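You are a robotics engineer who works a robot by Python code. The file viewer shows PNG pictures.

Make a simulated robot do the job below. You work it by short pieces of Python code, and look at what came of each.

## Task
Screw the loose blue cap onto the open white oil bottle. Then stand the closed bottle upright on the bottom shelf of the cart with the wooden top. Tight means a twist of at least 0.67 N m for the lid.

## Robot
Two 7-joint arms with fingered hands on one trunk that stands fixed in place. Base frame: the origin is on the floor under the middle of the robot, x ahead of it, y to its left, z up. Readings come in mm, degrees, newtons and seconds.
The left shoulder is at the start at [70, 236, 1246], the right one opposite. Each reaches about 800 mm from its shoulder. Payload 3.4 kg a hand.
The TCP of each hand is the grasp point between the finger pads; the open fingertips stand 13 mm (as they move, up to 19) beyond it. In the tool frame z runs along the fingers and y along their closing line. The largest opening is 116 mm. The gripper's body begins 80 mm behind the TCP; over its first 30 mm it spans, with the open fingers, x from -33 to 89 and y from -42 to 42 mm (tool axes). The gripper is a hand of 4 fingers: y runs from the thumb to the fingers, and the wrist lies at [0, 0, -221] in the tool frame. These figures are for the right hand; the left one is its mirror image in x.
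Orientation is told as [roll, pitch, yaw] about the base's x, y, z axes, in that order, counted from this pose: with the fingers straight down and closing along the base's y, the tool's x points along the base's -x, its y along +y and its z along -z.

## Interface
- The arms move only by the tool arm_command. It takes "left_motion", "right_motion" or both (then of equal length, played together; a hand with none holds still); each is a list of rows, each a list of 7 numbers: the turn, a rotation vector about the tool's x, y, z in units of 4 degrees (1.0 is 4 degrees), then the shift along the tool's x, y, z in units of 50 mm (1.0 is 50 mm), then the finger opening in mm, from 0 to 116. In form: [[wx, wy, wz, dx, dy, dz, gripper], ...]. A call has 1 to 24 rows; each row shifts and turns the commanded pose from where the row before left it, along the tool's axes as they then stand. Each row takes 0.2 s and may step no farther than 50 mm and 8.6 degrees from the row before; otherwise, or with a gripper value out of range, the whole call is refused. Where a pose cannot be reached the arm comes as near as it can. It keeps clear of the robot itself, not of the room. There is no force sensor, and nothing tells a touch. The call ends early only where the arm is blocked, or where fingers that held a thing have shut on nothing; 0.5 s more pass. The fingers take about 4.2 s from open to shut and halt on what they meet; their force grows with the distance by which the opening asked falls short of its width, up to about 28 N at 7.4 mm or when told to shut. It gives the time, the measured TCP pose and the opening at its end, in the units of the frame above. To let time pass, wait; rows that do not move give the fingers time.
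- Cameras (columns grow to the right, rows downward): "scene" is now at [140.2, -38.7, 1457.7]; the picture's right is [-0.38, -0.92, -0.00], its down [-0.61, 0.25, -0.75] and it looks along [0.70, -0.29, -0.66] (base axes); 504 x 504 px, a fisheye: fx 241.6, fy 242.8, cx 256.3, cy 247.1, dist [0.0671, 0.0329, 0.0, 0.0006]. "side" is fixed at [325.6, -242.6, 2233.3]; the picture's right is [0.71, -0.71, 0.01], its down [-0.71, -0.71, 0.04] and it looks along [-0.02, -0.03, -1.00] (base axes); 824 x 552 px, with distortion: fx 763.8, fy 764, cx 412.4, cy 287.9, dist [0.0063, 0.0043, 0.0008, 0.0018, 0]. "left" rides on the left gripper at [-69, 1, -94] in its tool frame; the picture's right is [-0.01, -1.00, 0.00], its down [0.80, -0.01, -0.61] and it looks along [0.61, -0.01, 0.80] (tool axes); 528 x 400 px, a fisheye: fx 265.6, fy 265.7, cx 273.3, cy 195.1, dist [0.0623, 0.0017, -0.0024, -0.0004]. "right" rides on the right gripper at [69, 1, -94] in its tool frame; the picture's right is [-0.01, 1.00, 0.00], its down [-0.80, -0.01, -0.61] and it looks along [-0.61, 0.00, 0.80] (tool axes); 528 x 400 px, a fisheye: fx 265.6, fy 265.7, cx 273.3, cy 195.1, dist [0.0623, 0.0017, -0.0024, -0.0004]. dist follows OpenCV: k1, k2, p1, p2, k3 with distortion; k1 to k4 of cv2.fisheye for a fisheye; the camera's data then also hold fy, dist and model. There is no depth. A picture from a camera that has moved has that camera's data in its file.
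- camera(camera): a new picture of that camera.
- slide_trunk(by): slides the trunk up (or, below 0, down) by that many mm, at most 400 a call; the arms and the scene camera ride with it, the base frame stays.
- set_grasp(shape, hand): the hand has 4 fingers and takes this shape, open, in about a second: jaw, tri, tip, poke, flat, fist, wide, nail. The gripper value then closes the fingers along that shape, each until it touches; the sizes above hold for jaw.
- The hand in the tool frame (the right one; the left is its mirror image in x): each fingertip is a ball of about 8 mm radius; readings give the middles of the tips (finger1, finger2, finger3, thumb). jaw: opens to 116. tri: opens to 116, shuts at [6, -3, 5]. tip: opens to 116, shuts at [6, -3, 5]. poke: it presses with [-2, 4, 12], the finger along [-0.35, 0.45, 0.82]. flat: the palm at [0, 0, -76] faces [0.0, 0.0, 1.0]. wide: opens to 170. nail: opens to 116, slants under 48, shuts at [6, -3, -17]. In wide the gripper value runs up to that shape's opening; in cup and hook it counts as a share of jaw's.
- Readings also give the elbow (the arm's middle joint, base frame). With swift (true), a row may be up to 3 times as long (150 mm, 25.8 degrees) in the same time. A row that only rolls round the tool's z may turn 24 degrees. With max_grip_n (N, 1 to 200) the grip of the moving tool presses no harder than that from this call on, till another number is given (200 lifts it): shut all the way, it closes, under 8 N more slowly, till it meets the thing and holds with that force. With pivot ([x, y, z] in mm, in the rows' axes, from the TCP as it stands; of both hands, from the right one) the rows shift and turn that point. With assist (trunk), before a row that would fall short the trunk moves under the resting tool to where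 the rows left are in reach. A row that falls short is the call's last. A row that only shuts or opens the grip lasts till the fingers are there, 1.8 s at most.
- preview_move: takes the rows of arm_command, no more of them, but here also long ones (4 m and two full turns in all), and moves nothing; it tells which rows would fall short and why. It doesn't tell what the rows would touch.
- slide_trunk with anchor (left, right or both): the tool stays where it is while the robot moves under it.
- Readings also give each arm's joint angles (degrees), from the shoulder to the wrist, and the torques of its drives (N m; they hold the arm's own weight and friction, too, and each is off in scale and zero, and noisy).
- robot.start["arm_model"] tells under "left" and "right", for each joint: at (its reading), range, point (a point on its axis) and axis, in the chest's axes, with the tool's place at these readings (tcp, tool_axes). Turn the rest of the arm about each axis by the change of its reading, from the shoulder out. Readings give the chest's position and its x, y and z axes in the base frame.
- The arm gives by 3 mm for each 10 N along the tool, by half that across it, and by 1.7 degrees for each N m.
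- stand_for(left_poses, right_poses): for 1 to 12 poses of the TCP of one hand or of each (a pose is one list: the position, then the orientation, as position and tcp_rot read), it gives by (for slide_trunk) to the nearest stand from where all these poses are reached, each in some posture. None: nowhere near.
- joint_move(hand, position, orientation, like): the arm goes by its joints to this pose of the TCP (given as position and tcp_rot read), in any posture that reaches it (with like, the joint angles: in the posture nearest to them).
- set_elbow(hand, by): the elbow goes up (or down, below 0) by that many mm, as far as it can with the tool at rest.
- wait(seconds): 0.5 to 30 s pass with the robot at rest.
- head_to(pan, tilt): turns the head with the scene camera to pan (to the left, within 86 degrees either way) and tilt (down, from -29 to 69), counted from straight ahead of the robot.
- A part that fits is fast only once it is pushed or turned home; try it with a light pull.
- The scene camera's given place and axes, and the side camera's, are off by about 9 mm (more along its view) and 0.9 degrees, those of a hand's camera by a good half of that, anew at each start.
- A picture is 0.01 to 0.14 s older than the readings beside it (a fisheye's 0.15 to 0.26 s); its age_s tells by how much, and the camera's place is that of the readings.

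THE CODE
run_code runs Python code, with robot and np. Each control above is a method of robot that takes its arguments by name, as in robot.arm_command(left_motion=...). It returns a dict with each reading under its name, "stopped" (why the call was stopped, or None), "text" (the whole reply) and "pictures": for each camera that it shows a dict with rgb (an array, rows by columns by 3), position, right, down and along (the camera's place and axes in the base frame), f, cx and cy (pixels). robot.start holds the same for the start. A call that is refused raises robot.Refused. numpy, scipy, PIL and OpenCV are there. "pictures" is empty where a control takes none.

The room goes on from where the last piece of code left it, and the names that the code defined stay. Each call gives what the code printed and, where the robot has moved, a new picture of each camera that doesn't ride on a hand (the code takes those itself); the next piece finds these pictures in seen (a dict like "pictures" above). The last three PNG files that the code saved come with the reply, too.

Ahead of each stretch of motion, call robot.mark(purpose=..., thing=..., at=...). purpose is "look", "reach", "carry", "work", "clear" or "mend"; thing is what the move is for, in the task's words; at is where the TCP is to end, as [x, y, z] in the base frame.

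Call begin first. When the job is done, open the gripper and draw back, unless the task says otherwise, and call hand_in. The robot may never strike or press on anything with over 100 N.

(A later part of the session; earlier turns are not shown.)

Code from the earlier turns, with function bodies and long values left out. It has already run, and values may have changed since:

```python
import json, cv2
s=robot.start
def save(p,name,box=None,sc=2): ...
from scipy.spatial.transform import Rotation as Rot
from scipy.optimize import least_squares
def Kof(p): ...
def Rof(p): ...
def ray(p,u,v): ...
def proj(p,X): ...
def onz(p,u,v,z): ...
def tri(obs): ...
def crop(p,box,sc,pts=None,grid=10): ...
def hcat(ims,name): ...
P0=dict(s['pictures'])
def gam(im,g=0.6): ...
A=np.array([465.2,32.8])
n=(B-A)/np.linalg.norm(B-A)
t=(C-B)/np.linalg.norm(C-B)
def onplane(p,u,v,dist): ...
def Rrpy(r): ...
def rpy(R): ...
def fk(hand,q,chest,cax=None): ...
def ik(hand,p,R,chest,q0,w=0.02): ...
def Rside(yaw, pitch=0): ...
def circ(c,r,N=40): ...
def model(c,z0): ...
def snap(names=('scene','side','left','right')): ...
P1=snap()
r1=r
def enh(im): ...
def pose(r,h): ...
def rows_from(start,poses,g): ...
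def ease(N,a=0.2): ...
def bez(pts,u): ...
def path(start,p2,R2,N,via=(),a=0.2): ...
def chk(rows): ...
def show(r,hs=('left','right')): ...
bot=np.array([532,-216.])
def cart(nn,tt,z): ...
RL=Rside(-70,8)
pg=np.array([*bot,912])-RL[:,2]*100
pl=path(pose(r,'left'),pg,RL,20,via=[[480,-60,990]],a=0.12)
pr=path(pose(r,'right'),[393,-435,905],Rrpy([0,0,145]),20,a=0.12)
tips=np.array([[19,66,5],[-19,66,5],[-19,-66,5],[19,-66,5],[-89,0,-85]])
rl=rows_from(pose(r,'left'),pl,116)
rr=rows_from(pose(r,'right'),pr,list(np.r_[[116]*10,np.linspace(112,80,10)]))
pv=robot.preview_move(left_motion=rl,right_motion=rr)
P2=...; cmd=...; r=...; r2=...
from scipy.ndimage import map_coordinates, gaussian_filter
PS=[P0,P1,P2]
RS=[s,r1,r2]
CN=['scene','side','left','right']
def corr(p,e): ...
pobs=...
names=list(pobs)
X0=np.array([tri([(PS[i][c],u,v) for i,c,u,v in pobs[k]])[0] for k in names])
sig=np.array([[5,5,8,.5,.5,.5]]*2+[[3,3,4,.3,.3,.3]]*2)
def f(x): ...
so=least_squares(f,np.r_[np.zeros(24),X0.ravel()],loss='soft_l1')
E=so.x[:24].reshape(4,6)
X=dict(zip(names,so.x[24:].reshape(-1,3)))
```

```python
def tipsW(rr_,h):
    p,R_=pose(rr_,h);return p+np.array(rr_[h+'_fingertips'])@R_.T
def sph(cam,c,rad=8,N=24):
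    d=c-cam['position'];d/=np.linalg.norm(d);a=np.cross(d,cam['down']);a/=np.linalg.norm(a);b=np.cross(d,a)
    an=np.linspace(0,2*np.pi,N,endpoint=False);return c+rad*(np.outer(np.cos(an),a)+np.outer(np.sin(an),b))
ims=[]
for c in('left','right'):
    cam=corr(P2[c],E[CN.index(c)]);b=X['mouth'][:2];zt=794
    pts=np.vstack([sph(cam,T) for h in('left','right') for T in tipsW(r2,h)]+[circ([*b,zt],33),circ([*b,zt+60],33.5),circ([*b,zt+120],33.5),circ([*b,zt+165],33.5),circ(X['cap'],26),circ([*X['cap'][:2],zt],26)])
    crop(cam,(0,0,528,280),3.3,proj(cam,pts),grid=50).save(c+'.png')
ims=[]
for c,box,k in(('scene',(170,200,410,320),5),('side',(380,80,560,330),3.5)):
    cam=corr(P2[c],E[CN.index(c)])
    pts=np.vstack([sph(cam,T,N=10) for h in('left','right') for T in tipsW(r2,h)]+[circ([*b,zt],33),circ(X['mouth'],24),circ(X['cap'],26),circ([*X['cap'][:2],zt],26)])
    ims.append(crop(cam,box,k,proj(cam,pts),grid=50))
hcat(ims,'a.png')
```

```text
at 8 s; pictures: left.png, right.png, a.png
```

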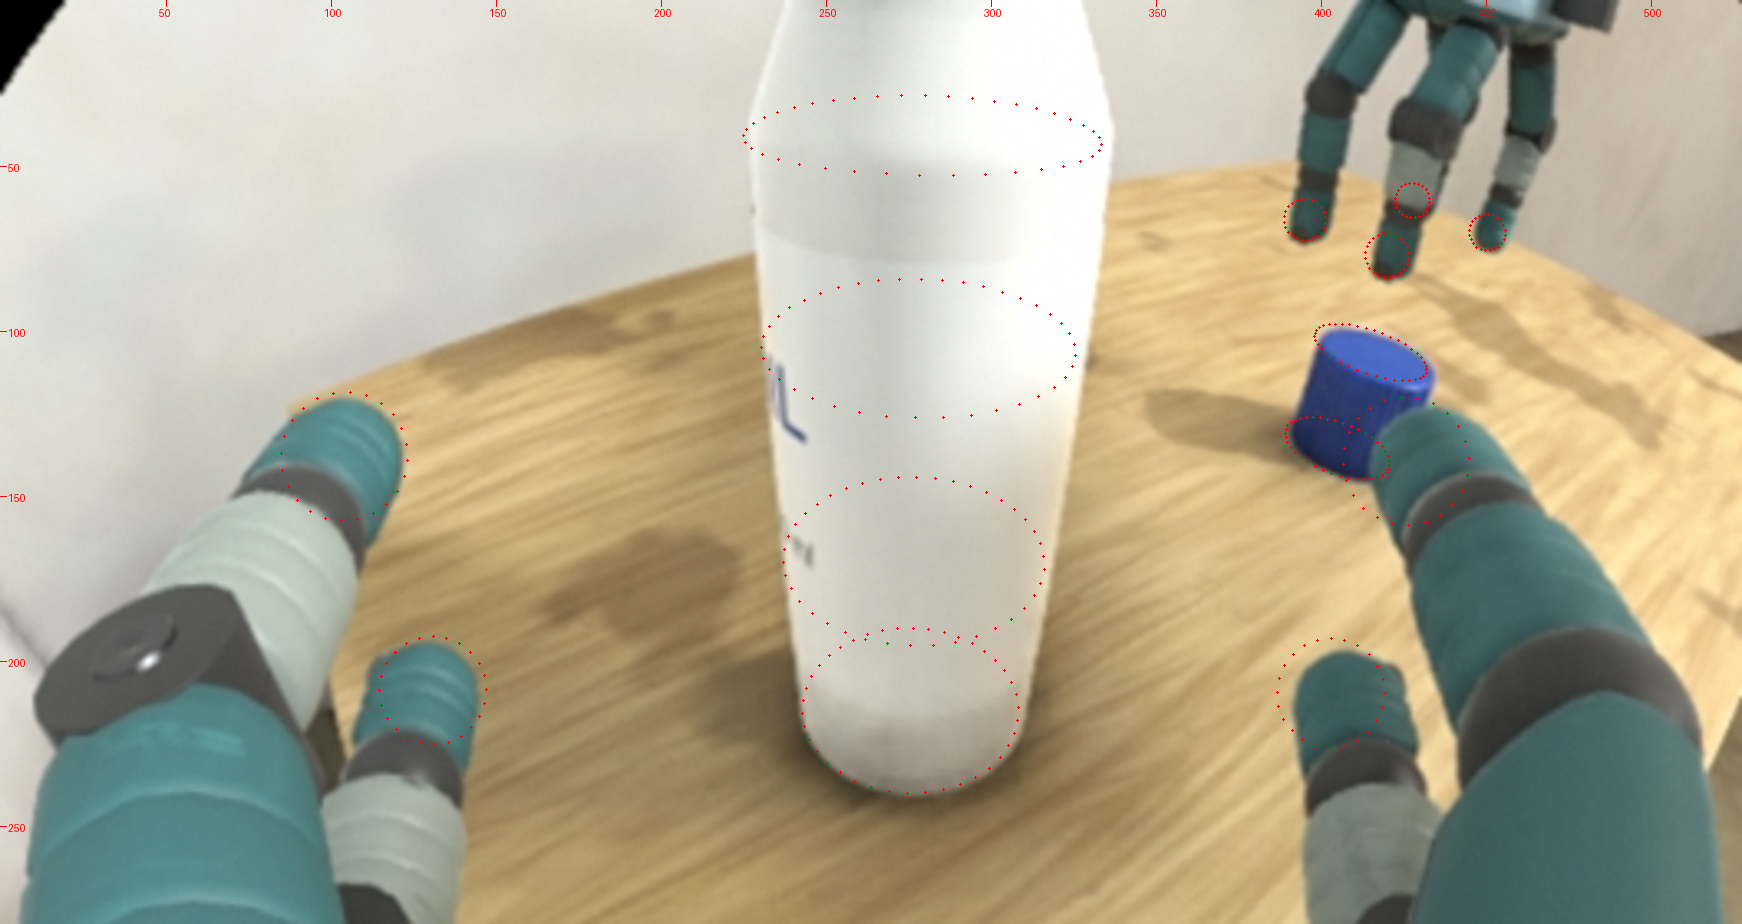

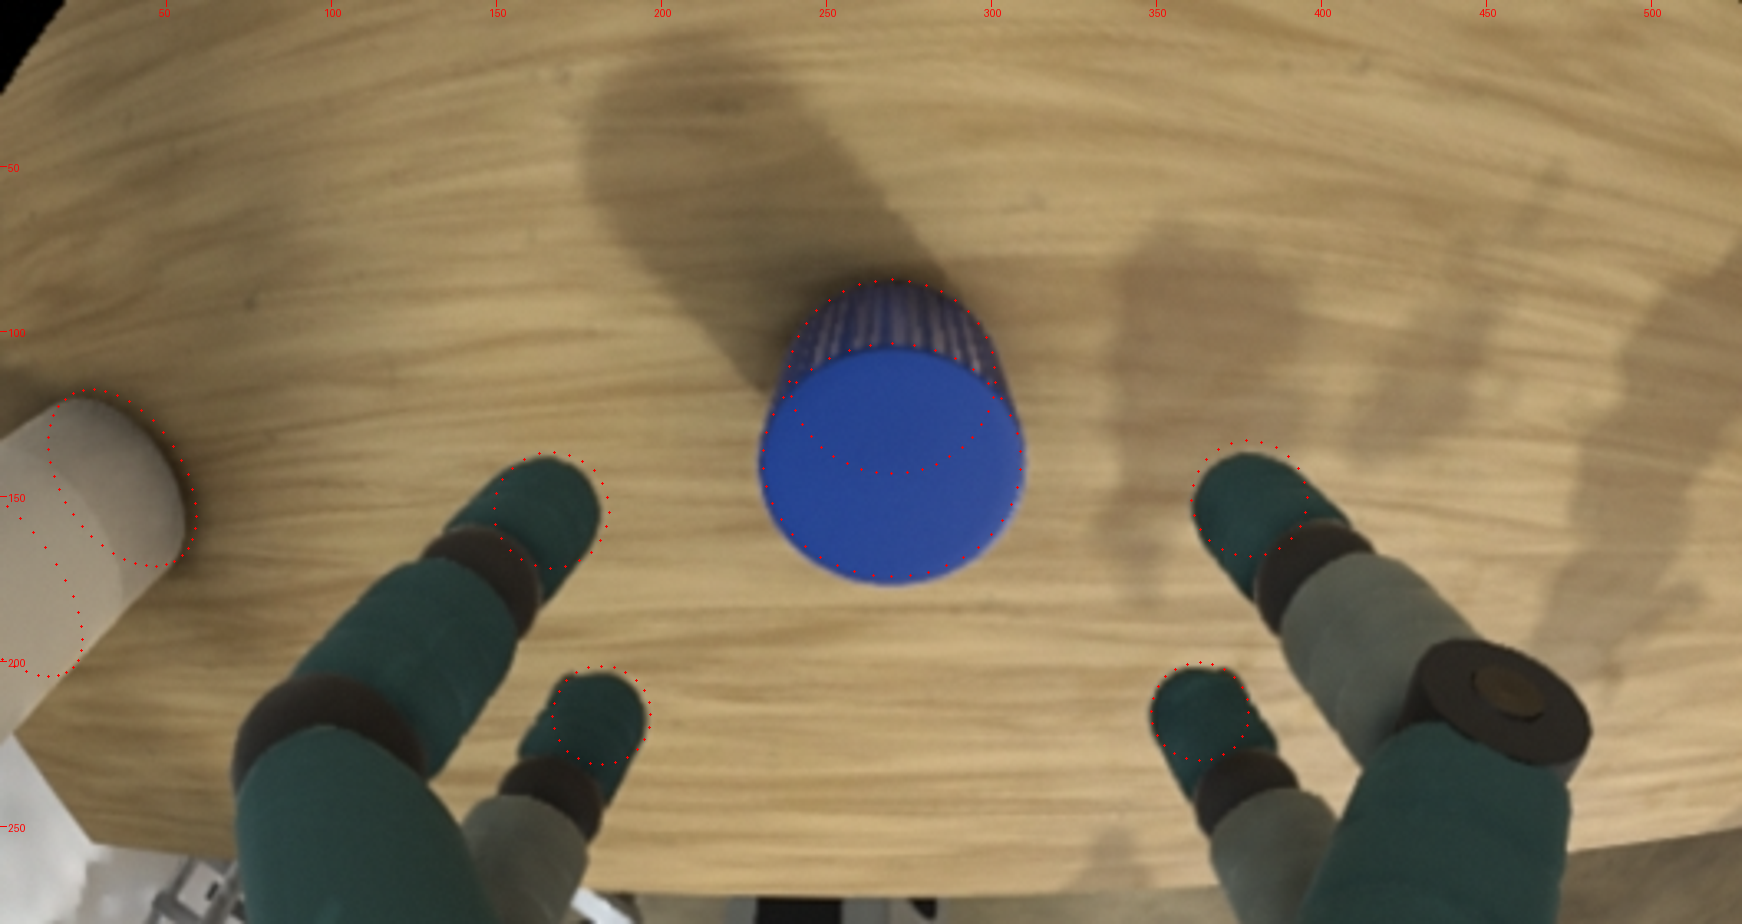

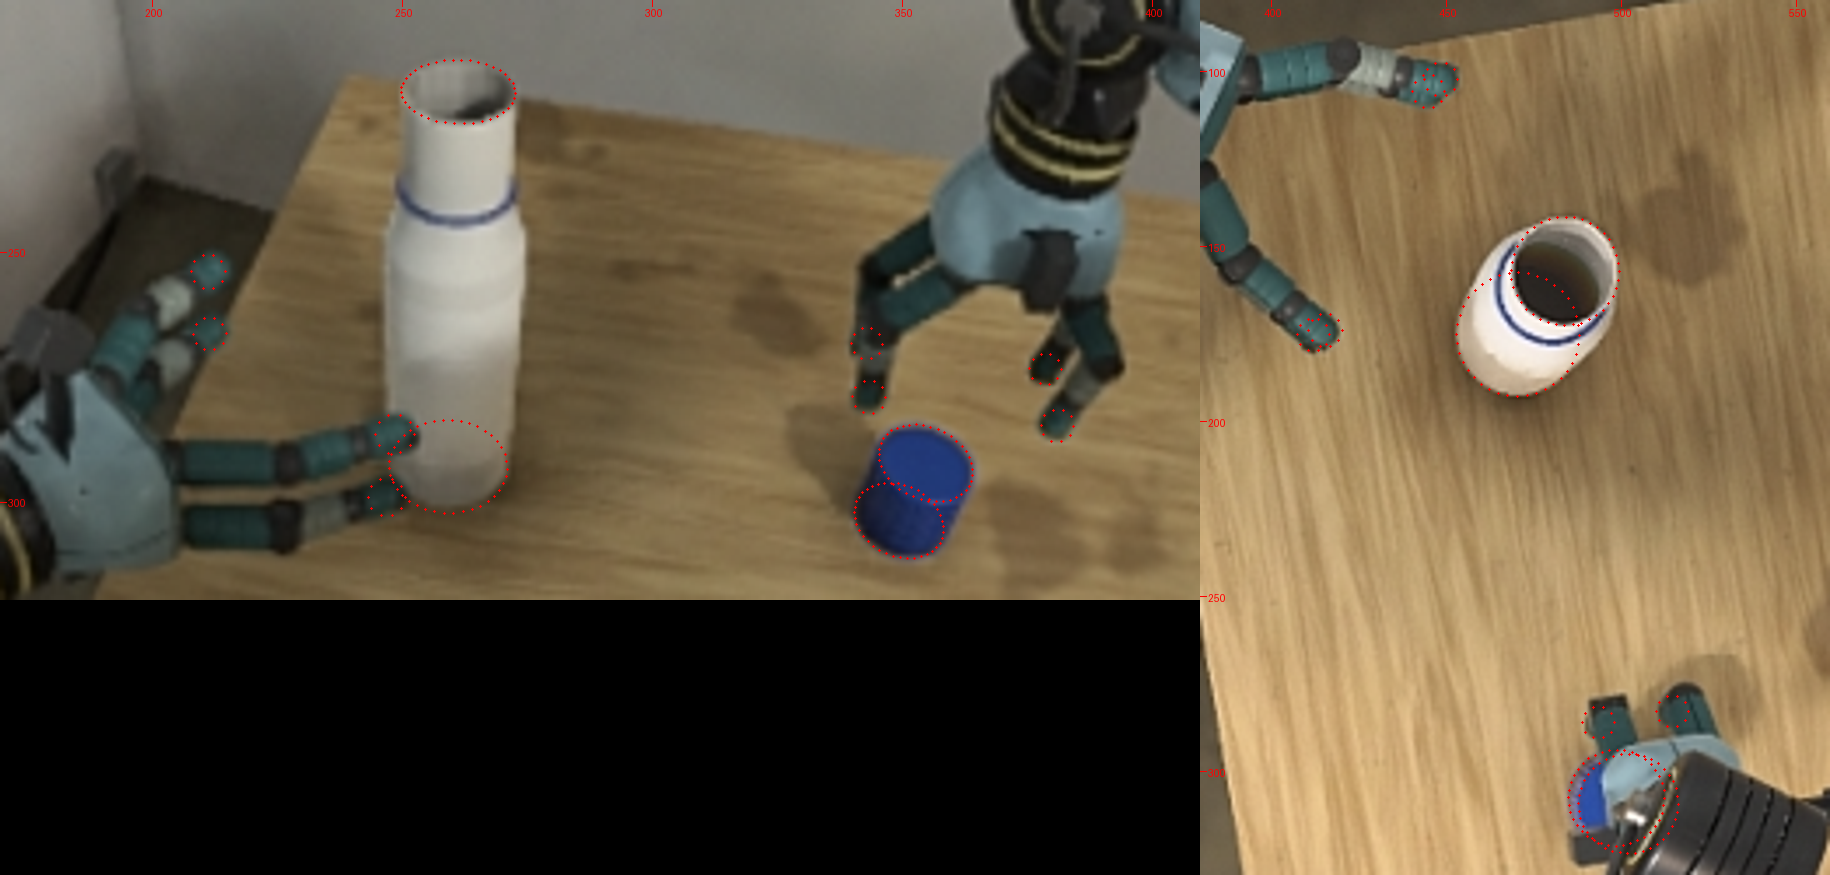

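```python
def arc(cam,c,rad,a0,a1,N,ax=None):
    # arc of a horizontal circle; angles counted from the side facing the camera
    c=np.array(c,float);ax=np.array([0,0,1.]) if ax is None else ax
    d=cam['position']-c;d=d-ax*(d@ax);d/=np.linalg.norm(d);e=np.cross(ax,d)
    an=np.radians(np.linspace(a0,a1,N))
    return c+rad*(np.outer(np.cos(an),d)+np.outer(np.sin(an),e)),(np.outer(-np.sin(an),d)+np.outer(np.cos(an),e))
def sides(cam,c,rad,h0,h1,N,which=(1,-1),ax=None):
    c=np.array(c,float);ax=np.array([0,0,1.]) if ax is None else ax
    d=cam['position']-c;d=d-ax*(d@ax);D=np.linalg.norm(d);d/=D;e=np.cross(ax,d);al=np.arccos(min(rad/D,1))
    P=np.vstack([c+rad*(np.cos(al)*d+sg*np.sin(al)*e)+np.outer(np.linspace(h0,h1,N),ax) for sg in which])
    return P,np.tile(ax,(len(P),1))
def seg(a,b,N,u0=0,u1=1):
    a=np.array(a,float);b=np.array(b,float);return a+np.outer(np.linspace(u0,u1,N),b-a),np.tile((b-a)/np.linalg.norm(b-a),(N,1))
def cat(L): return np.vstack([a for a,b in L]),np.vstack([b for a,b in L])
def snapedge(cam,P,T,rng=3,thr=6):
    uv=proj(cam,P);tg=proj(cam,P+.3*T)-uv;tg/=np.linalg.norm(tg,axis=1)[:,None];nr=np.stack([-tg[:,1],tg[:,0]],1)
    im=np.array(cam['rgb']).astype(float);ss=np.arange(-rng-.5,rng+.51,.1)
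    Q=uv[:,None]+ss[None,:,None]*nr[:,None]
    V=np.stack([map_coordinates(im[...,k],[Q[...,1],Q[...,0]],order=3,mode='nearest') for k in range(3)],-1)
    G=np.linalg.norm(V[:,10:]-V[:,:-10],axis=2);k=G.argmax(1);off=ss[5:-5][k]
    H,W=im.shape[:2];ok=(G.max(1)>thr)&(k>0)&(k<G.shape[1]-1)&(uv[:,0]>2)&(uv[:,0]<W-3)&(uv[:,1]>2)&(uv[:,1]<H-3)
    teal=((V[...,1]>V[...,0]*1.25)&(V[...,2]<V[...,1]*1.2)).any(1)
    return uv+off[:,None]*nr,nr,ok&~teal
def curves(i,c,cam,g):
    bx,by,zt,H,rb,rn,cx_,cy_,hc,rc=g;L=[]
    if c!='side':
        L+=[arc(cam,[cx_,cy_,zt+hc],rc,100,260,14),arc(cam,[cx_,cy_,zt],rc,-65,65,10)]
        if not(c=='right' and i<2):L+=[sides(cam,[cx_,cy_,zt],rc,8,hc-8,4)]
        if c=='right' and i==2:L+=[arc(cam,[cx_,cy_,zt+hc],rc-.5,-50,50,8)]
    if not(c=='right' and i==1): L+=[sides(cam,[bx,by,zt],rb,20,90 if c=='right' else 150,8)]
    L+=[arc(cam,[bx,by,zt+1.5],rb-1,-70,70,10)]
    if c in('scene','side') or (c=='left' and i<2):
        L+=[arc(cam,[bx,by,zt+H],rn,100,260,12)]
        if c!='side':L+=[sides(cam,[bx,by,zt+H],rn,-25,-3,4)]
    return cat(L)
views=[(0,'scene'),(0,'side'),(0,'left'),(0,'right'),(1,'left'),(1,'right'),(2,'scene'),(2,'left'),(2,'right')]
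g=np.array([524.8,-215.3,794,249,33.7,24,388.4,-431.1,51,26.5])
tipobs=[(2,'left','left',0,(103.5,138.5)),(2,'left','left',1,(128.5,210.5)),(2,'left','left',2,(408.5,213)),(2,'left','left',3,(433.5,141.5)),
(2,'right','right',3,(164.5,155)),(2,'right','right',2,(180.5,218)),(2,'right','right',1,(362.5,216.5)),(2,'right','right',0,(377.5,153.5))]
pn=['nl','fl','dot','red','wh'];pobs['nl']=[o for o in pobs['nl']]
def f2(x,S):
    E=x[:24].reshape(4,6);g=x[24:34];Xp=x[34:34+3*len(pn)].reshape(-1,3);D=x[34+3*len(pn):].reshape(-1,6);res=[(E/(sig*1.5)).ravel(),(D/[.5,.5,.5,.07,.07,.07]).ravel()]
    def cm(i,c): return corr(PS[i][c],E[CN.index(c)]+(D[views.index((i,c))] if (i,c) in views else 0))
    cams={(i,c):cm(i,c) for i in range(3) for c in CN}
    for k,Xk in zip(pn,Xp):
        if k in('nl','fl','dot'):res.append([(Xk[2]-g[2])/.5])
        for i,c,u,v in pobs[k]: res.append((proj(cams[i,c],Xk)[0]-[u,v])/0.7)
    for i,c,h,k,uv in tipobs: res.append((proj(cams[i,c],tipsW(RS[i],h)[k])[0]-uv)/1.8)
    for (i,c),(q,nr,ok) in zip(views,S):
        P,T=curves(i,c,cams[i,c],g);res.append((((proj(cams[i,c],P)-q)*nr).sum(1))[ok]/0.8)
    return np.concatenate(res)
x=np.r_[E.ravel(),g,np.ravel([X[k] for k in pn]),np.zeros(6*len(views))]
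for rng in(4,2):
    E_=x[:24].reshape(4,6);D=x[34+3*len(pn):].reshape(-1,6);S=[]
    for j,(i,c) in enumerate(views):
        cam=corr(PS[i][c],E_[CN.index(c)]+D[j]);S.append(snapedge(cam,*curves(i,c,cam,x[24:34]),rng=rng))
    so=least_squares(f2,x,args=(S,),loss='soft_l1',max_nfev=12);x=so.x
    print(x[24:34],np.sqrt(np.mean(so.fun**2)))
E=x[:24].reshape(4,6);g=x[24:34];print(E);print(x[34:49].reshape(-1,3));print(np.sqrt(np.diag(np.linalg.inv(so.jac.T@so.jac)))[24:34]);print(x[49:].reshape(-1,6))
```

```text
[ 524.4  -214.19  795.43  246.61   33.43   23.01  387.98 -430.78   47.87   26.77] 0.8713383009133022
[ 524.39 -214.17  795.35  246.53   33.39   23.19  387.86 -430.7    47.97   26.78] 0.5682606367137928
[[ 1.98  1.11 -0.66 -0.14 -0.35  0.58]
 [ 1.82  0.17  0.24 -0.07 -0.12  0.58]
 [ 1.21  1.51 16.11  0.23 -0.31 -0.05]
 [-0.21 -2.1  -3.75  0.   -0.58 -0.14]]
[[ 457.77   25.57  794.76]
 [ 914.58 -292.37  795.31]
 [ 517.37 -310.75  795.19]
 [ 136.56  121.26  242.26]
 [ 137.4  -122.55  246.91]]
[0.42 0.5  0.64 0.96 0.13 0.23 0.38 0.39 0.54 0.15]
[[-0.11 -0.02 -0.09 -0.    0.02 -0.01]
 [ 0.01  0.    0.   -0.   -0.    0.  ]
 [-0.04  0.09 -0.08  0.01  0.   -0.02]
 [ 0.03 -0.1  -0.11 -0.02 -0.01  0.01]
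 [ 0.06  0.04 -0.19  0.02 -0.02 -0.05]
 [ 0.02 -0.03 -0.21 -0.01 -0.01 -0.04]
 [-0.02  0.07  0.03  0.01  0.02  0.01]
 [-0.01 -0.12  0.37 -0.03  0.01  0.09]
 [-0.06  0.1   0.33  0.03  0.01  0.02]]
at 8 s; pictures: none, as the robot has not moved
```

```python
bot=g[:2].copy();zt=g[2];capc=g[6:8].copy()
tl=np.array([*bot,zt+125])-RL[:,2]*2
pl=path(pose(r,'left'),tl,RL,8);pr=path(pose(r,'right'),[*capc,828.5],Rrpy([0,0,145]),8)
robot.mark(purpose='reach',thing='white oil bottle (left hand) and blue cap (right hand)',at=[float(v) for v in tl])
r=robot.arm_command(left_motion=rows_from(pose(r,'left'),pl,list(np.linspace(112,84,8))),right_motion=rows_from(pose(r,'right'),pr,list(np.linspace(78,62,8))));show(r);print(tl)
P3=snap();r3=r
def cc(P,c): return corr(P[c],E[CN.index(c)])
hcat([crop(P3['left'],(0,0,528,400),1.7,grid=50),crop(P3['right'],(0,0,528,400),1.7,proj(cc(P3,'right'),np.vstack([circ([*capc,zt],26.8),circ([*capc,zt+48],26.8)])),grid=50)],'a.png')
```

```text
t 9.7 stopped None chest [2.9, -1.4, 1117.1]
left [522.4, -212.9, 919.3] [0.3, -81.8, -70.2] grip 83.8 
  q [65.5, 12.5, -89.0, 81.3, -149.5, 0.4, -53.8] 
  tau [14.68, -4.0, 4.82, 2.79, 0.02, -0.54, 0.05] elbow [320.6, 270.2, 1002.6]
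right [388.4, -431.3, 826.4] [0.0, -0.1, 145.0] grip 62.7 
  q [4.0, 90.3, -15.9, 110.8, -94.1, 78.6, -33.9] 
  tau [4.98, 10.39, 5.61, 0.15, 0.05, -0.11, -0.1] elbow [97.2, -510.9, 1114.3]
[ 523.71 -212.31  920.63]
at 10 s; pictures: scene, side, a.png
```

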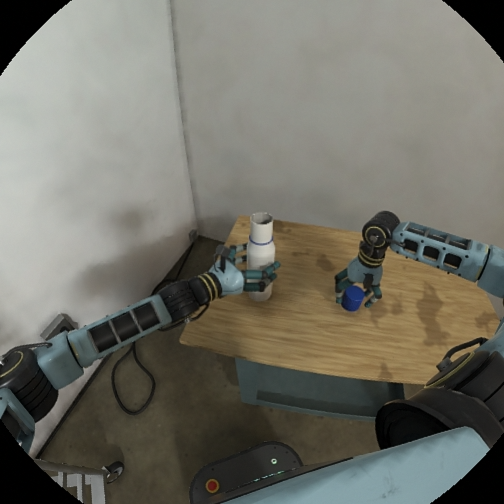

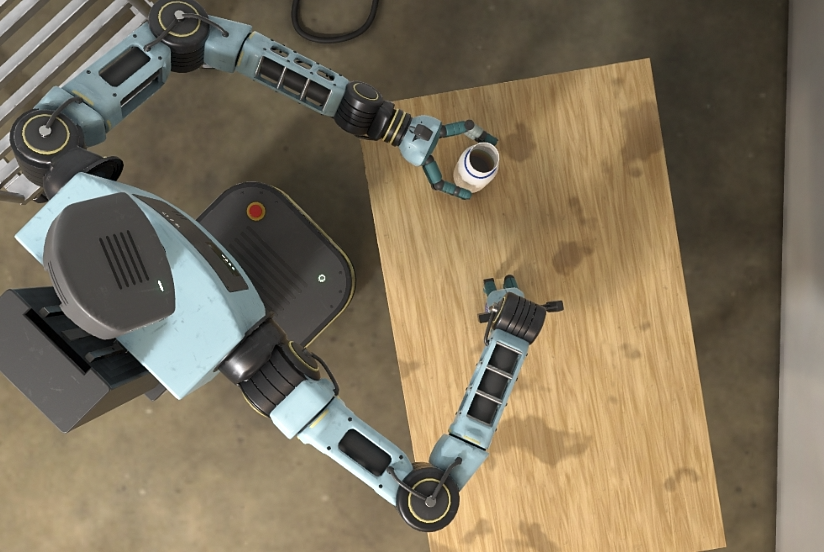

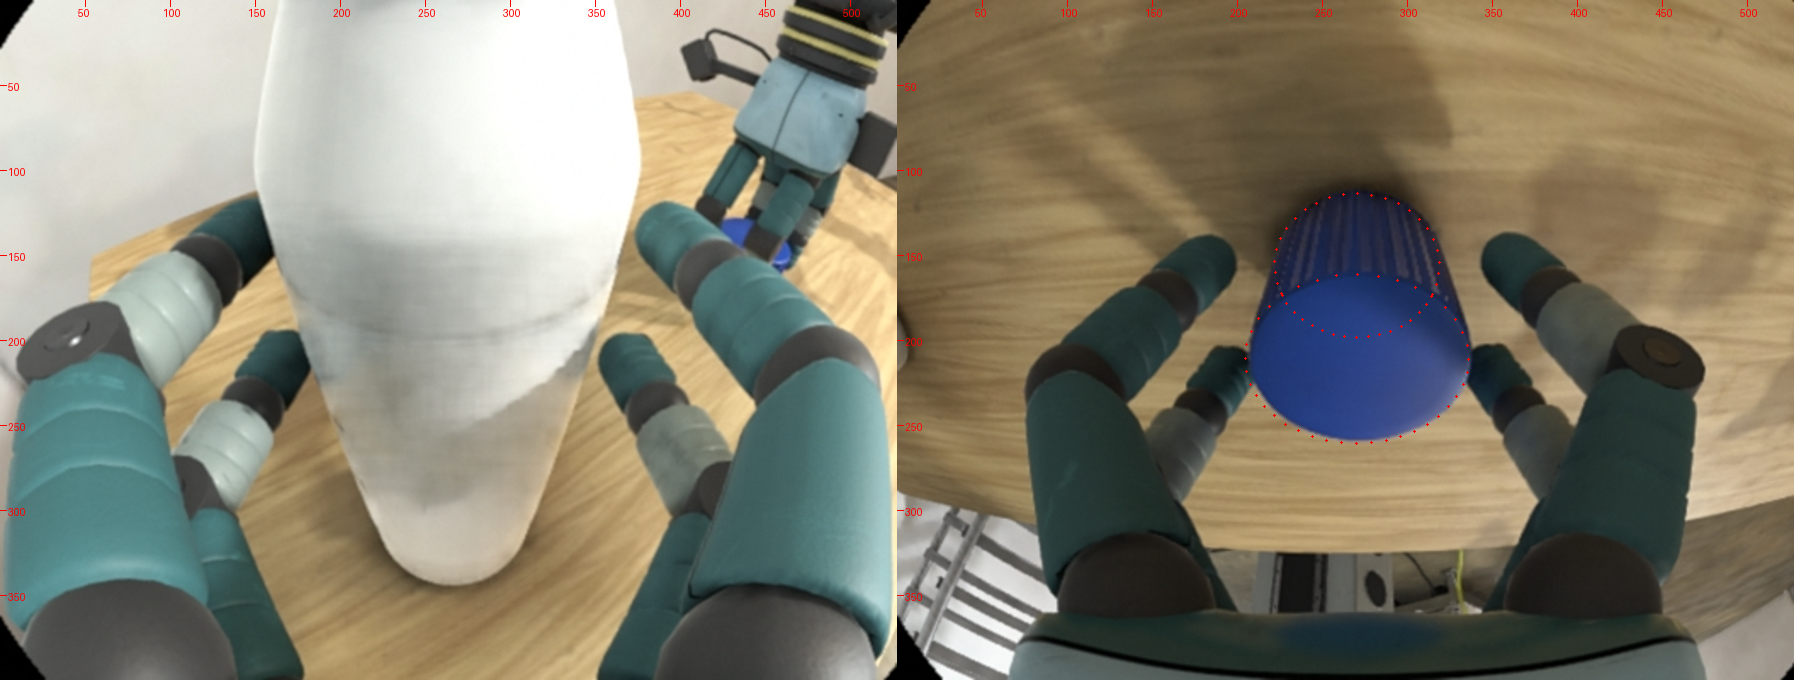

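```python
def apply(st,rows):
    p,R_=st
    for w in rows:
        p=p+R_@(np.array(w[3:6])*50);R_=R_@Rot.from_rotvec(np.radians(np.array(w[:3])*4)).as_matrix()
    return p,R_
cmd['left']=apply(cmd['left'],rows_from(pose(r2,'left'),pl,0));cmd['right']=apply(cmd['right'],rows_from(pose(r2,'right'),pr,0))
def go(left=None,right=None,**kw):
    global r
    a={}
    if left is not None:a['left_motion']=[[float(v) for v in w] for w in left]
    if right is not None:a['right_motion']=[[float(v) for v in w] for w in right]
    r=robot.arm_command(**a,**kw)
    if left is not None:cmd['left']=apply(cmd['left'],left)
    if right is not None:cmd['right']=apply(cmd['right'],right)
    show(r)
    for h in cmd: print(' cmd',h,cmd[h][0],rpy(cmd[h][1]))
    if r['stopped']: print(r['text'])
    return r
robot.mark(purpose='reach',thing='white oil bottle (left hand) and blue cap (right hand)',at=[float(v) for v in tl])
go(left=[[0,0,0,0,1.3/50,0,78],[0,0,0,0,0,0,0]],right=[[0,0,0,0,0,0,56],[0,0,0,0,0,0,0]])
print(r['left_fingertips'],r['right_fingertips'])
P4=snap();r4=r
hcat([crop(P4['left'],(0,0,528,400),1.7,proj(cc(P4,'left'),np.vstack([circ([*bot,zt+h],33.4) for h in(0,80,160)])),grid=50),crop(P4['right'],(0,0,528,400),1.7,proj(cc(P4,'right'),np.vstack([circ([*capc,zt],26.8),circ([*capc,zt+48],26.8)])),grid=50)],'a.png')
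M=np.vstack([circ([*bot,zt],33.4),circ([*bot,zt+246.5],23.2)])
hcat([crop(P4['scene'],(230,200,300,310),8,proj(cc(P4,'scene'),M)),crop(P4['side'],(430,110,520,210),8,proj(cc(P4,'side'),M))],'b.png')
```

```text
t 11.3 stopped None chest [3.1, -2.8, 1116.3]
left [525.4, -211.5, 919.2] [-0.2, -81.8, -69.6] grip 56.5 
  q [66.0, 12.5, -89.3, 81.1, -149.1, 0.2, -53.5] 
  tau [16.24, -2.93, 4.75, 1.45, 0.07, -0.52, -0.03] elbow [319.4, 265.4, 1004.8]
right [388.3, -431.5, 826.5] [0.0, -0.1, 145.0] grip 36.0 
  q [4.0, 90.3, -15.9, 110.8, -94.1, 78.6, -33.9] 
  tau [5.54, 9.4, 5.6, 0.26, -0.04, -0.05, -0.09] elbow [97.2, -510.9, 1114.3]
 cmd left [ 524.41 -213.17  919.91] [ -0.31 -82.1  -69.79]
 cmd right [ 389.67 -431.49  826.3 ] [  0.    0.  144.9]
[[-19.6, 36.4, 5.8], [19.1, 36.6, 5.3], [19.3, -36.4, 3.9], [-18.4, -36.4, 4.3]] [[18.8, 25.4, 4.5], [-19.2, 25.5, 3.7], [-19.2, -25.3, 4.1], [19.8, -24.0, 3.2]]
at 11 s; pictures: scene, side, a.png, b.png
```

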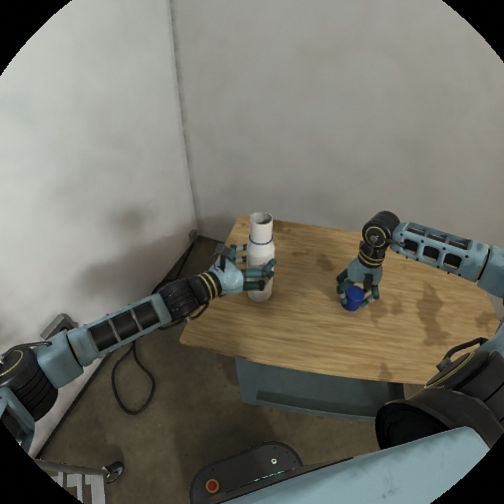

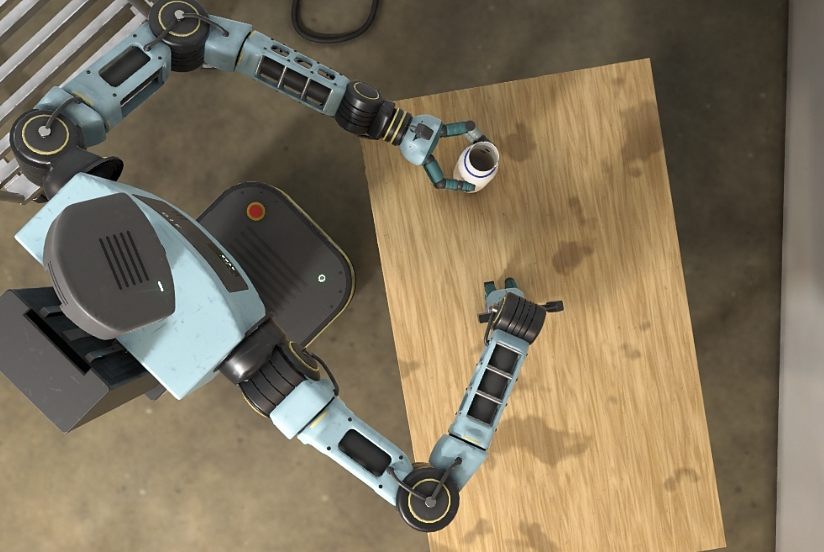

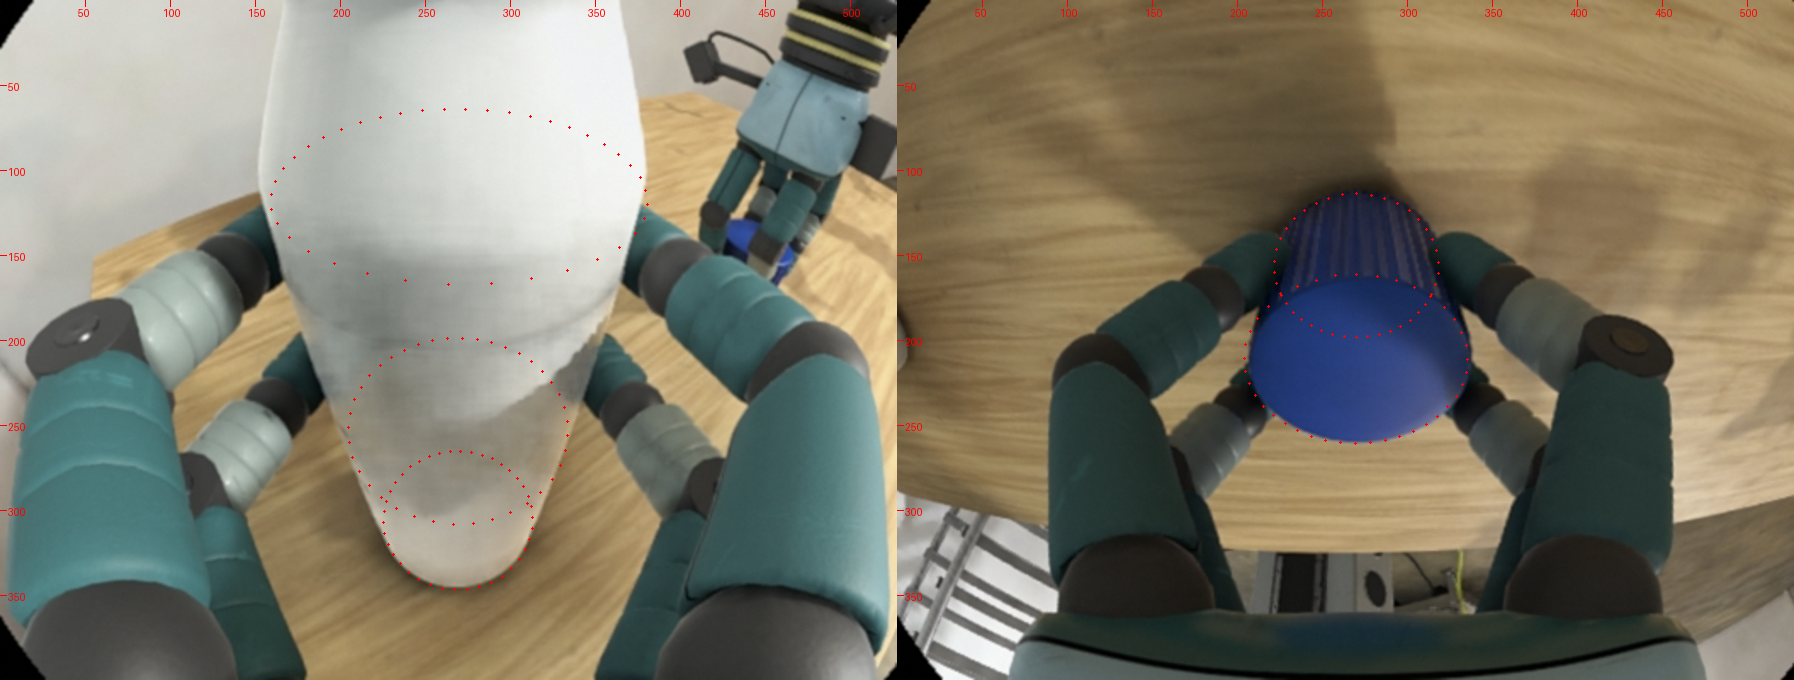

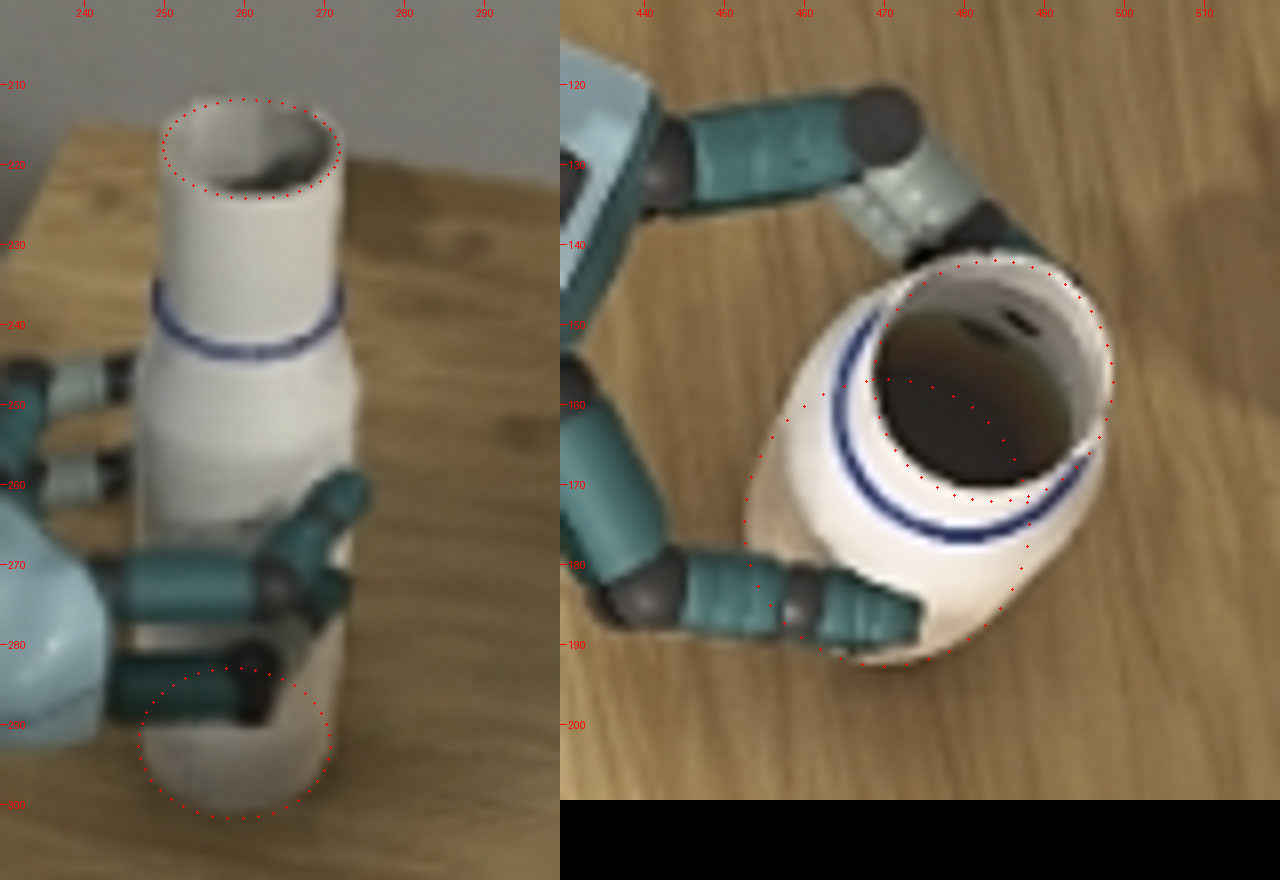

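```python
tgt=np.array([524.5,-213.5,1090])
pr=path(cmd['right'],tgt,Rrpy([0,0,282]),20,via=[[389,-431,1060],[450,-332,1125]],a=0.15)
for p,_ in pr[10:]: print(p,round(np.linalg.norm(p[:2]-bot)))
rr=rows_from(cmd['right'],pr,0);print(chk(rr))
pv=robot.preview_move(right_motion=rr);print(pv['text'])
if 'every row is in reach' in pv['text']:
    robot.mark(purpose='carry',thing='blue cap',at=[float(v) for v in tgt])
    go(right=rr)
    P5=snap();r5=r
    p,R_=pose(r,'right');cb=p+R_[:,2]*31.2
    M=np.vstack([circ(cb,26.8),circ(cb+[0,0,48],26.8),circ([*bot,zt],33.4),circ([*bot,zt+246.5],23.2)])
    crop(P5['right'],(170,30,370,280),5,proj(cc(P5,'right'),M)).save('a.png')
    hcat([crop(P5['scene'],(225,160,300,270),10,proj(cc(P5,'scene'),M)),crop(P5['side'],(430,90,540,210),6,proj(cc(P5,'side'),M))],'b.png')
```

```text
[ 437.44 -352.93 1071.44] 164
[ 446.65 -338.09 1081.52] 146
[ 456.45 -322.3  1089.23] 128
[ 466.81 -305.66 1094.64] 108
[ 477.67 -288.25 1097.82] 88
[ 488.98 -270.15 1098.85] 66
[ 500.7  -251.43 1097.79] 44
[ 512.56 -232.52 1094.78] 22
[ 520.56 -219.77 1091.76] 7
[ 524.5 -213.5 1090. ] 1
(np.float64(7.6592178770949895), np.float64(34.19703314957473))
every row is in reach
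right fingertips at the last pose, as now bent (base frame): [[544.0, -189.0, 1086.0], [552.0, -227.0, 1086.0], [503.0, -237.0, 1086.0], [496.0, -199.0, 1087.0]]
t 15.9 stopped None chest [2.6, -1.8, 1115.0]
left [525.5, -211.4, 919.2] [-0.3, -81.7, -69.6] grip 56.5 
  q [65.9, 12.4, -89.2, 81.2, -150.1, 0.4, -52.6] 
  tau [16.28, -2.37, 4.57, 1.7, 0.08, -0.46, -0.02] elbow [319.4, 265.4, 1004.8]
right [522.3, -213.0, 1091.7] [0.0, -0.3, -78.2] grip 36.2 
  q [114.8, 37.2, -91.6, 76.0, -74.0, 107.7, -150.8] 
  tau [12.49, -1.53, 5.08, -1.31, 0.08, -0.01, -0.11] elbow [283.2, -379.6, 1211.5]
 cmd left [ 524.41 -213.17  919.91] [ -0.31 -82.1  -69.79]
 cmd right [ 524.5 -213.5 1090. ] [  0.   0. -78.]
at 16 s; pictures: scene, side, a.png, b.png
```

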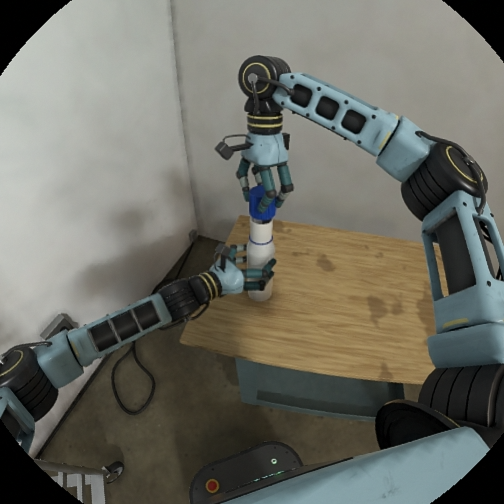

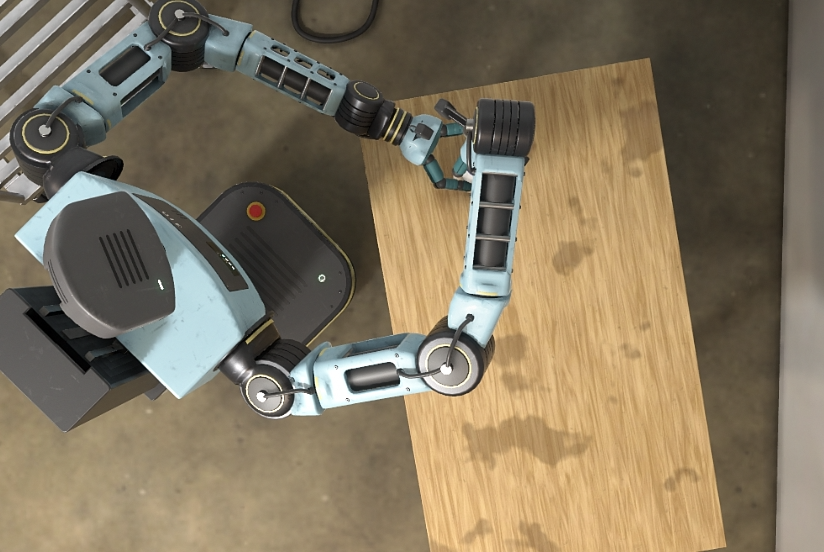

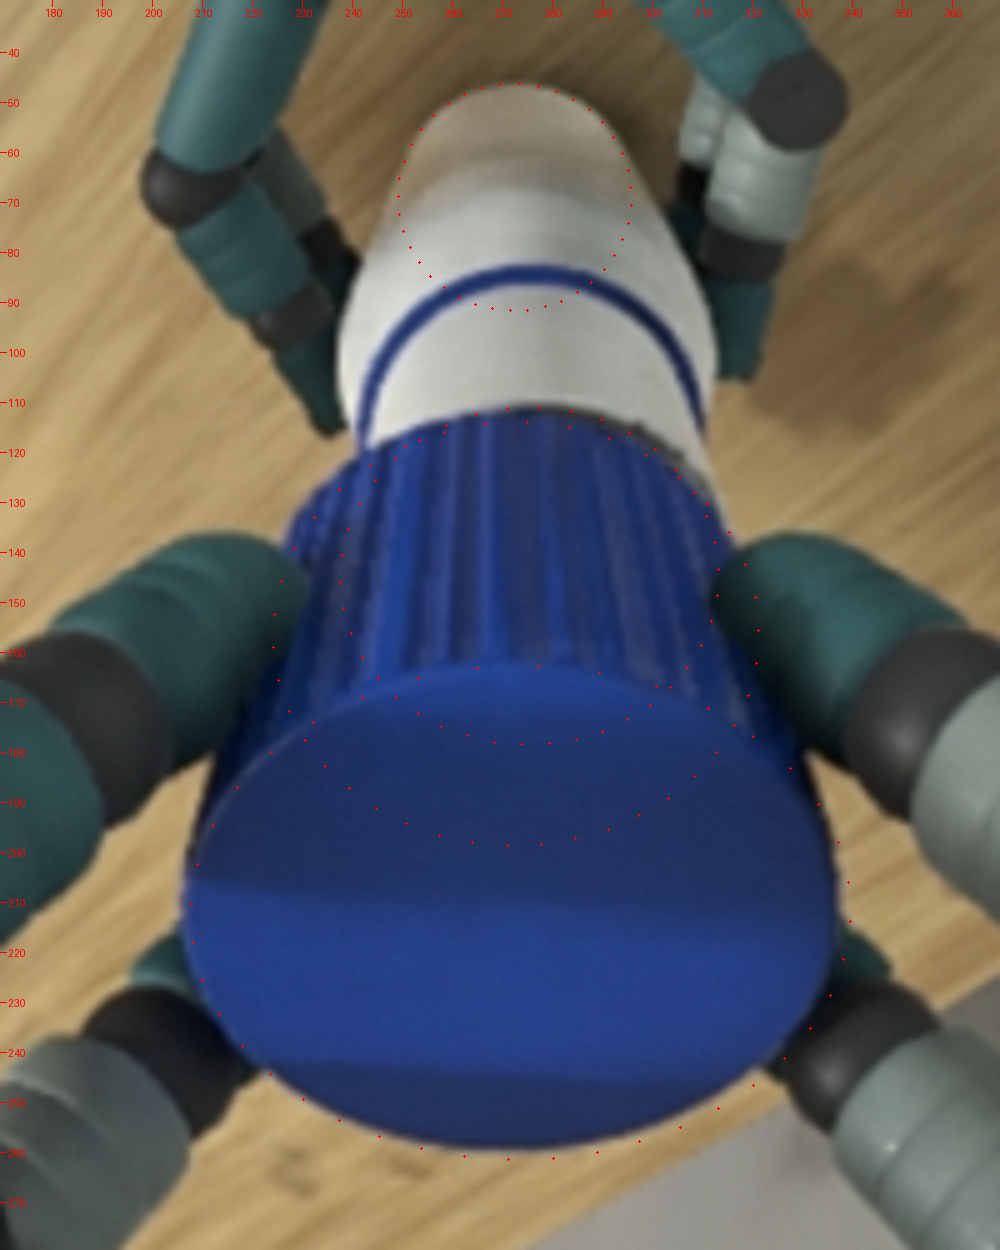

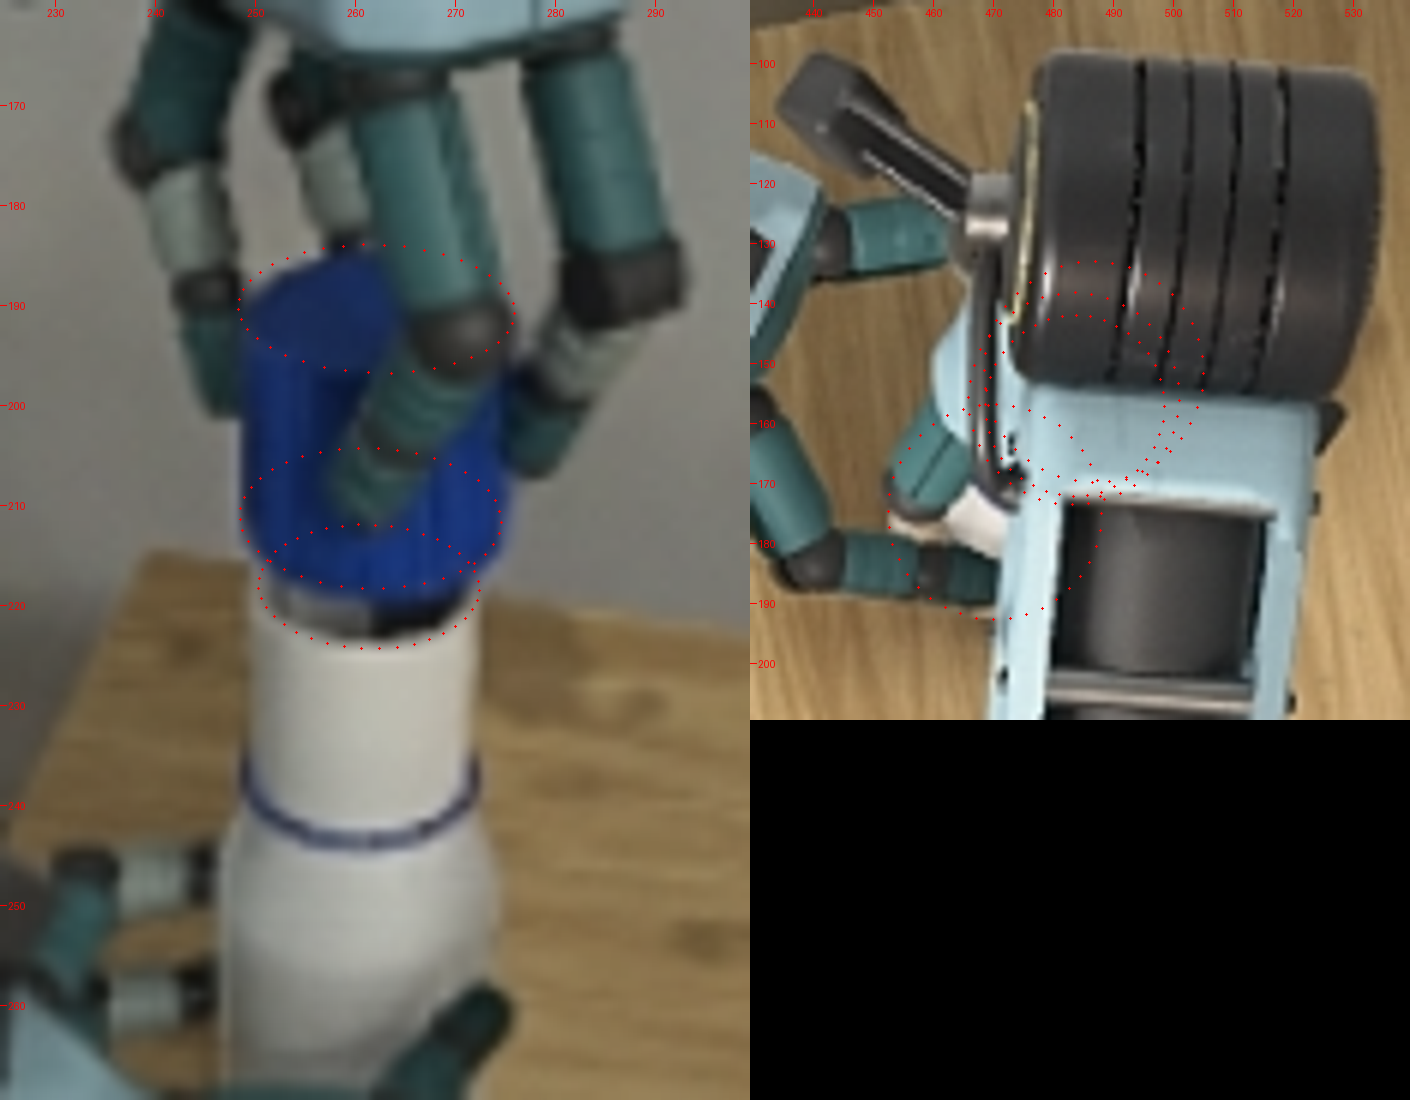

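```python
def fit(cams,cf,x0,prior,rngs=(3,2,1.5)):
    x=np.array(x0,float)
    for rng in rngs:
        S=[snapedge(cam,*cf(k,cam,x),rng=rng) for k,cam in cams.items()]
        def ff(x):
            return np.concatenate([(x-x0)/prior]+[((proj(cam,cf(k,cam,x)[0])-q)*nr).sum(1)[ok]/.5 for (k,cam),(q,nr,ok) in zip(cams.items(),S)])
        so=least_squares(ff,x,loss='soft_l1');x=so.x
    return x,np.sqrt(np.diag(np.linalg.inv(so.jac.T@so.jac))),S
cams={'scene':cc(P5,'scene'),'right':cc(P5,'right')}
def cfcap(k,cam,x):
    c=x[:3]
    if k=='scene':return cat([arc(cam,c,26.8,-80,80,16),sides(cam,c,26.8,2,12,4)])
    return cat([arc(cam,c,26.8,-65,65,20),arc(cam,c+[0,0,48],26.6,85,275,30)])
xc,sd_,S1=fit(cams,cfcap,cb,np.array([5,5,5.]));print('cap bottom',xc,sd_,cb)
# blue ring centre line
def ringpts(cam,c,rad,a0,a1,N,rng=4):
    P,T=arc(cam,c,rad,a0,a1,N);uv=proj(cam,P);tg=proj(cam,P+.3*T)-uv;tg/=np.linalg.norm(tg,axis=1)[:,None];nr=np.stack([-tg[:,1],tg[:,0]],1)
    im=np.array(cam['rgb']).astype(float);ss=np.arange(-rng,rng+.01,.1);Q=uv[:,None]+ss[None,:,None]*nr[:,None]
    V=map_coordinates(gaussian_filter(im[...,0],.7),[Q[...,1],Q[...,0]],order=3);w=np.clip((V.min(1)*.6+V.max(1)*.4)[:,None]-V,0,None)
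    return uv+((w*ss).sum(1)/w.sum(1))[:,None]*nr
rc_={'scene':cams['scene'],'right':cams['right'],'side':cc(P4,'side')}
xr=np.array([524.5,-213.5,996,24.8])
for it in range(3):
    RP={k:ringpts(c,xr[:3],xr[3],-70,70,20) for k,c in rc_.items()}
    def fr(x):
        out=[]
        for k,c in rc_.items():
            cv=proj(c,circ(x[:3],x[3],200)).astype(np.float32)
            out+=[cv2.pointPolygonTest(cv,(float(u),float(v)),True) for u,v in RP[k]]
        return np.array(out)
    so=least_squares(fr,xr,diff_step=1e-4,loss='soft_l1');xr=so.x
print('ring',xr,so.fun.reshape(3,-1).round(1))
def cfn(k,cam,x):
    c=x[:3]
    if k=='side':return arc(cam,c,x[3],100,260,16)
    return cat([arc(cam,c,x[3],100,260,16),sides(cam,c,x[3],-30,-2,8)])
print('mouth now',fit({'scene':cc(P4,'scene'),'side':cc(P4,'side')},cfn,np.array([*bot,1042,23.2]),np.array([5,5,.3,1.]))[:2])
print('mouth before',fit({'scene':cc(P2,'scene'),'side':cc(P2,'side')},cfn,np.array([*bot,1042,23.2]),np.array([5,5,.3,1.]))[:2])
M=np.vstack([circ(xc,26.8),circ(xc+[0,0,48],26.8),circ(xr[:3],xr[3]),circ([*xr[:2],1042],23.2)])
hcat([crop(P5['right'],(200,60,350,270),5,proj(cams['right'],M)),crop(P5['scene'],(235,175,290,260),12,proj(cams['scene'],M))],'a.png')
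```

```text
cap bottom [ 521.09 -212.13 1060.71] [0.08 0.13 0.13] [ 522.33 -213.16 1060.5 ]
ring [ 525.27 -213.26  992.     25.63] [[ 0.1  0.2  0.1 -0.   0.   0.1  0.1 -0.   0.1  0.1  0.1  0.1  0.  -0.   0.   0.  -0.1 -0.1 -0.2 -0.5]
 [ 0.1  0.  -0.  -0.1 -0.1 -0.1 -0.1 -0.2 -0.1  0.1 -0.1  0.   0.   0.   0.1  0.2  0.1  0.2  0.2  0.1]
 [ 1.2  0.1 -0.3 -0.3 -0.2 -0.3 -0.3 -0.3 -0.2 -0.2 -0.1 -0.1 -0.  -0.1 -0.1 -0.   0.1  0.2  0.3  0.2]]
mouth now (array([ 523.88, -213.13, 1041.95,   24.42]), array([0.43, 0.3 , 0.27, 0.3 ]))
mouth before (array([ 523.45, -213.7 , 1042.01,   24.5 ]), array([0.38, 0.23, 0.26, 0.25]))
at 16 s; pictures: a.png
```

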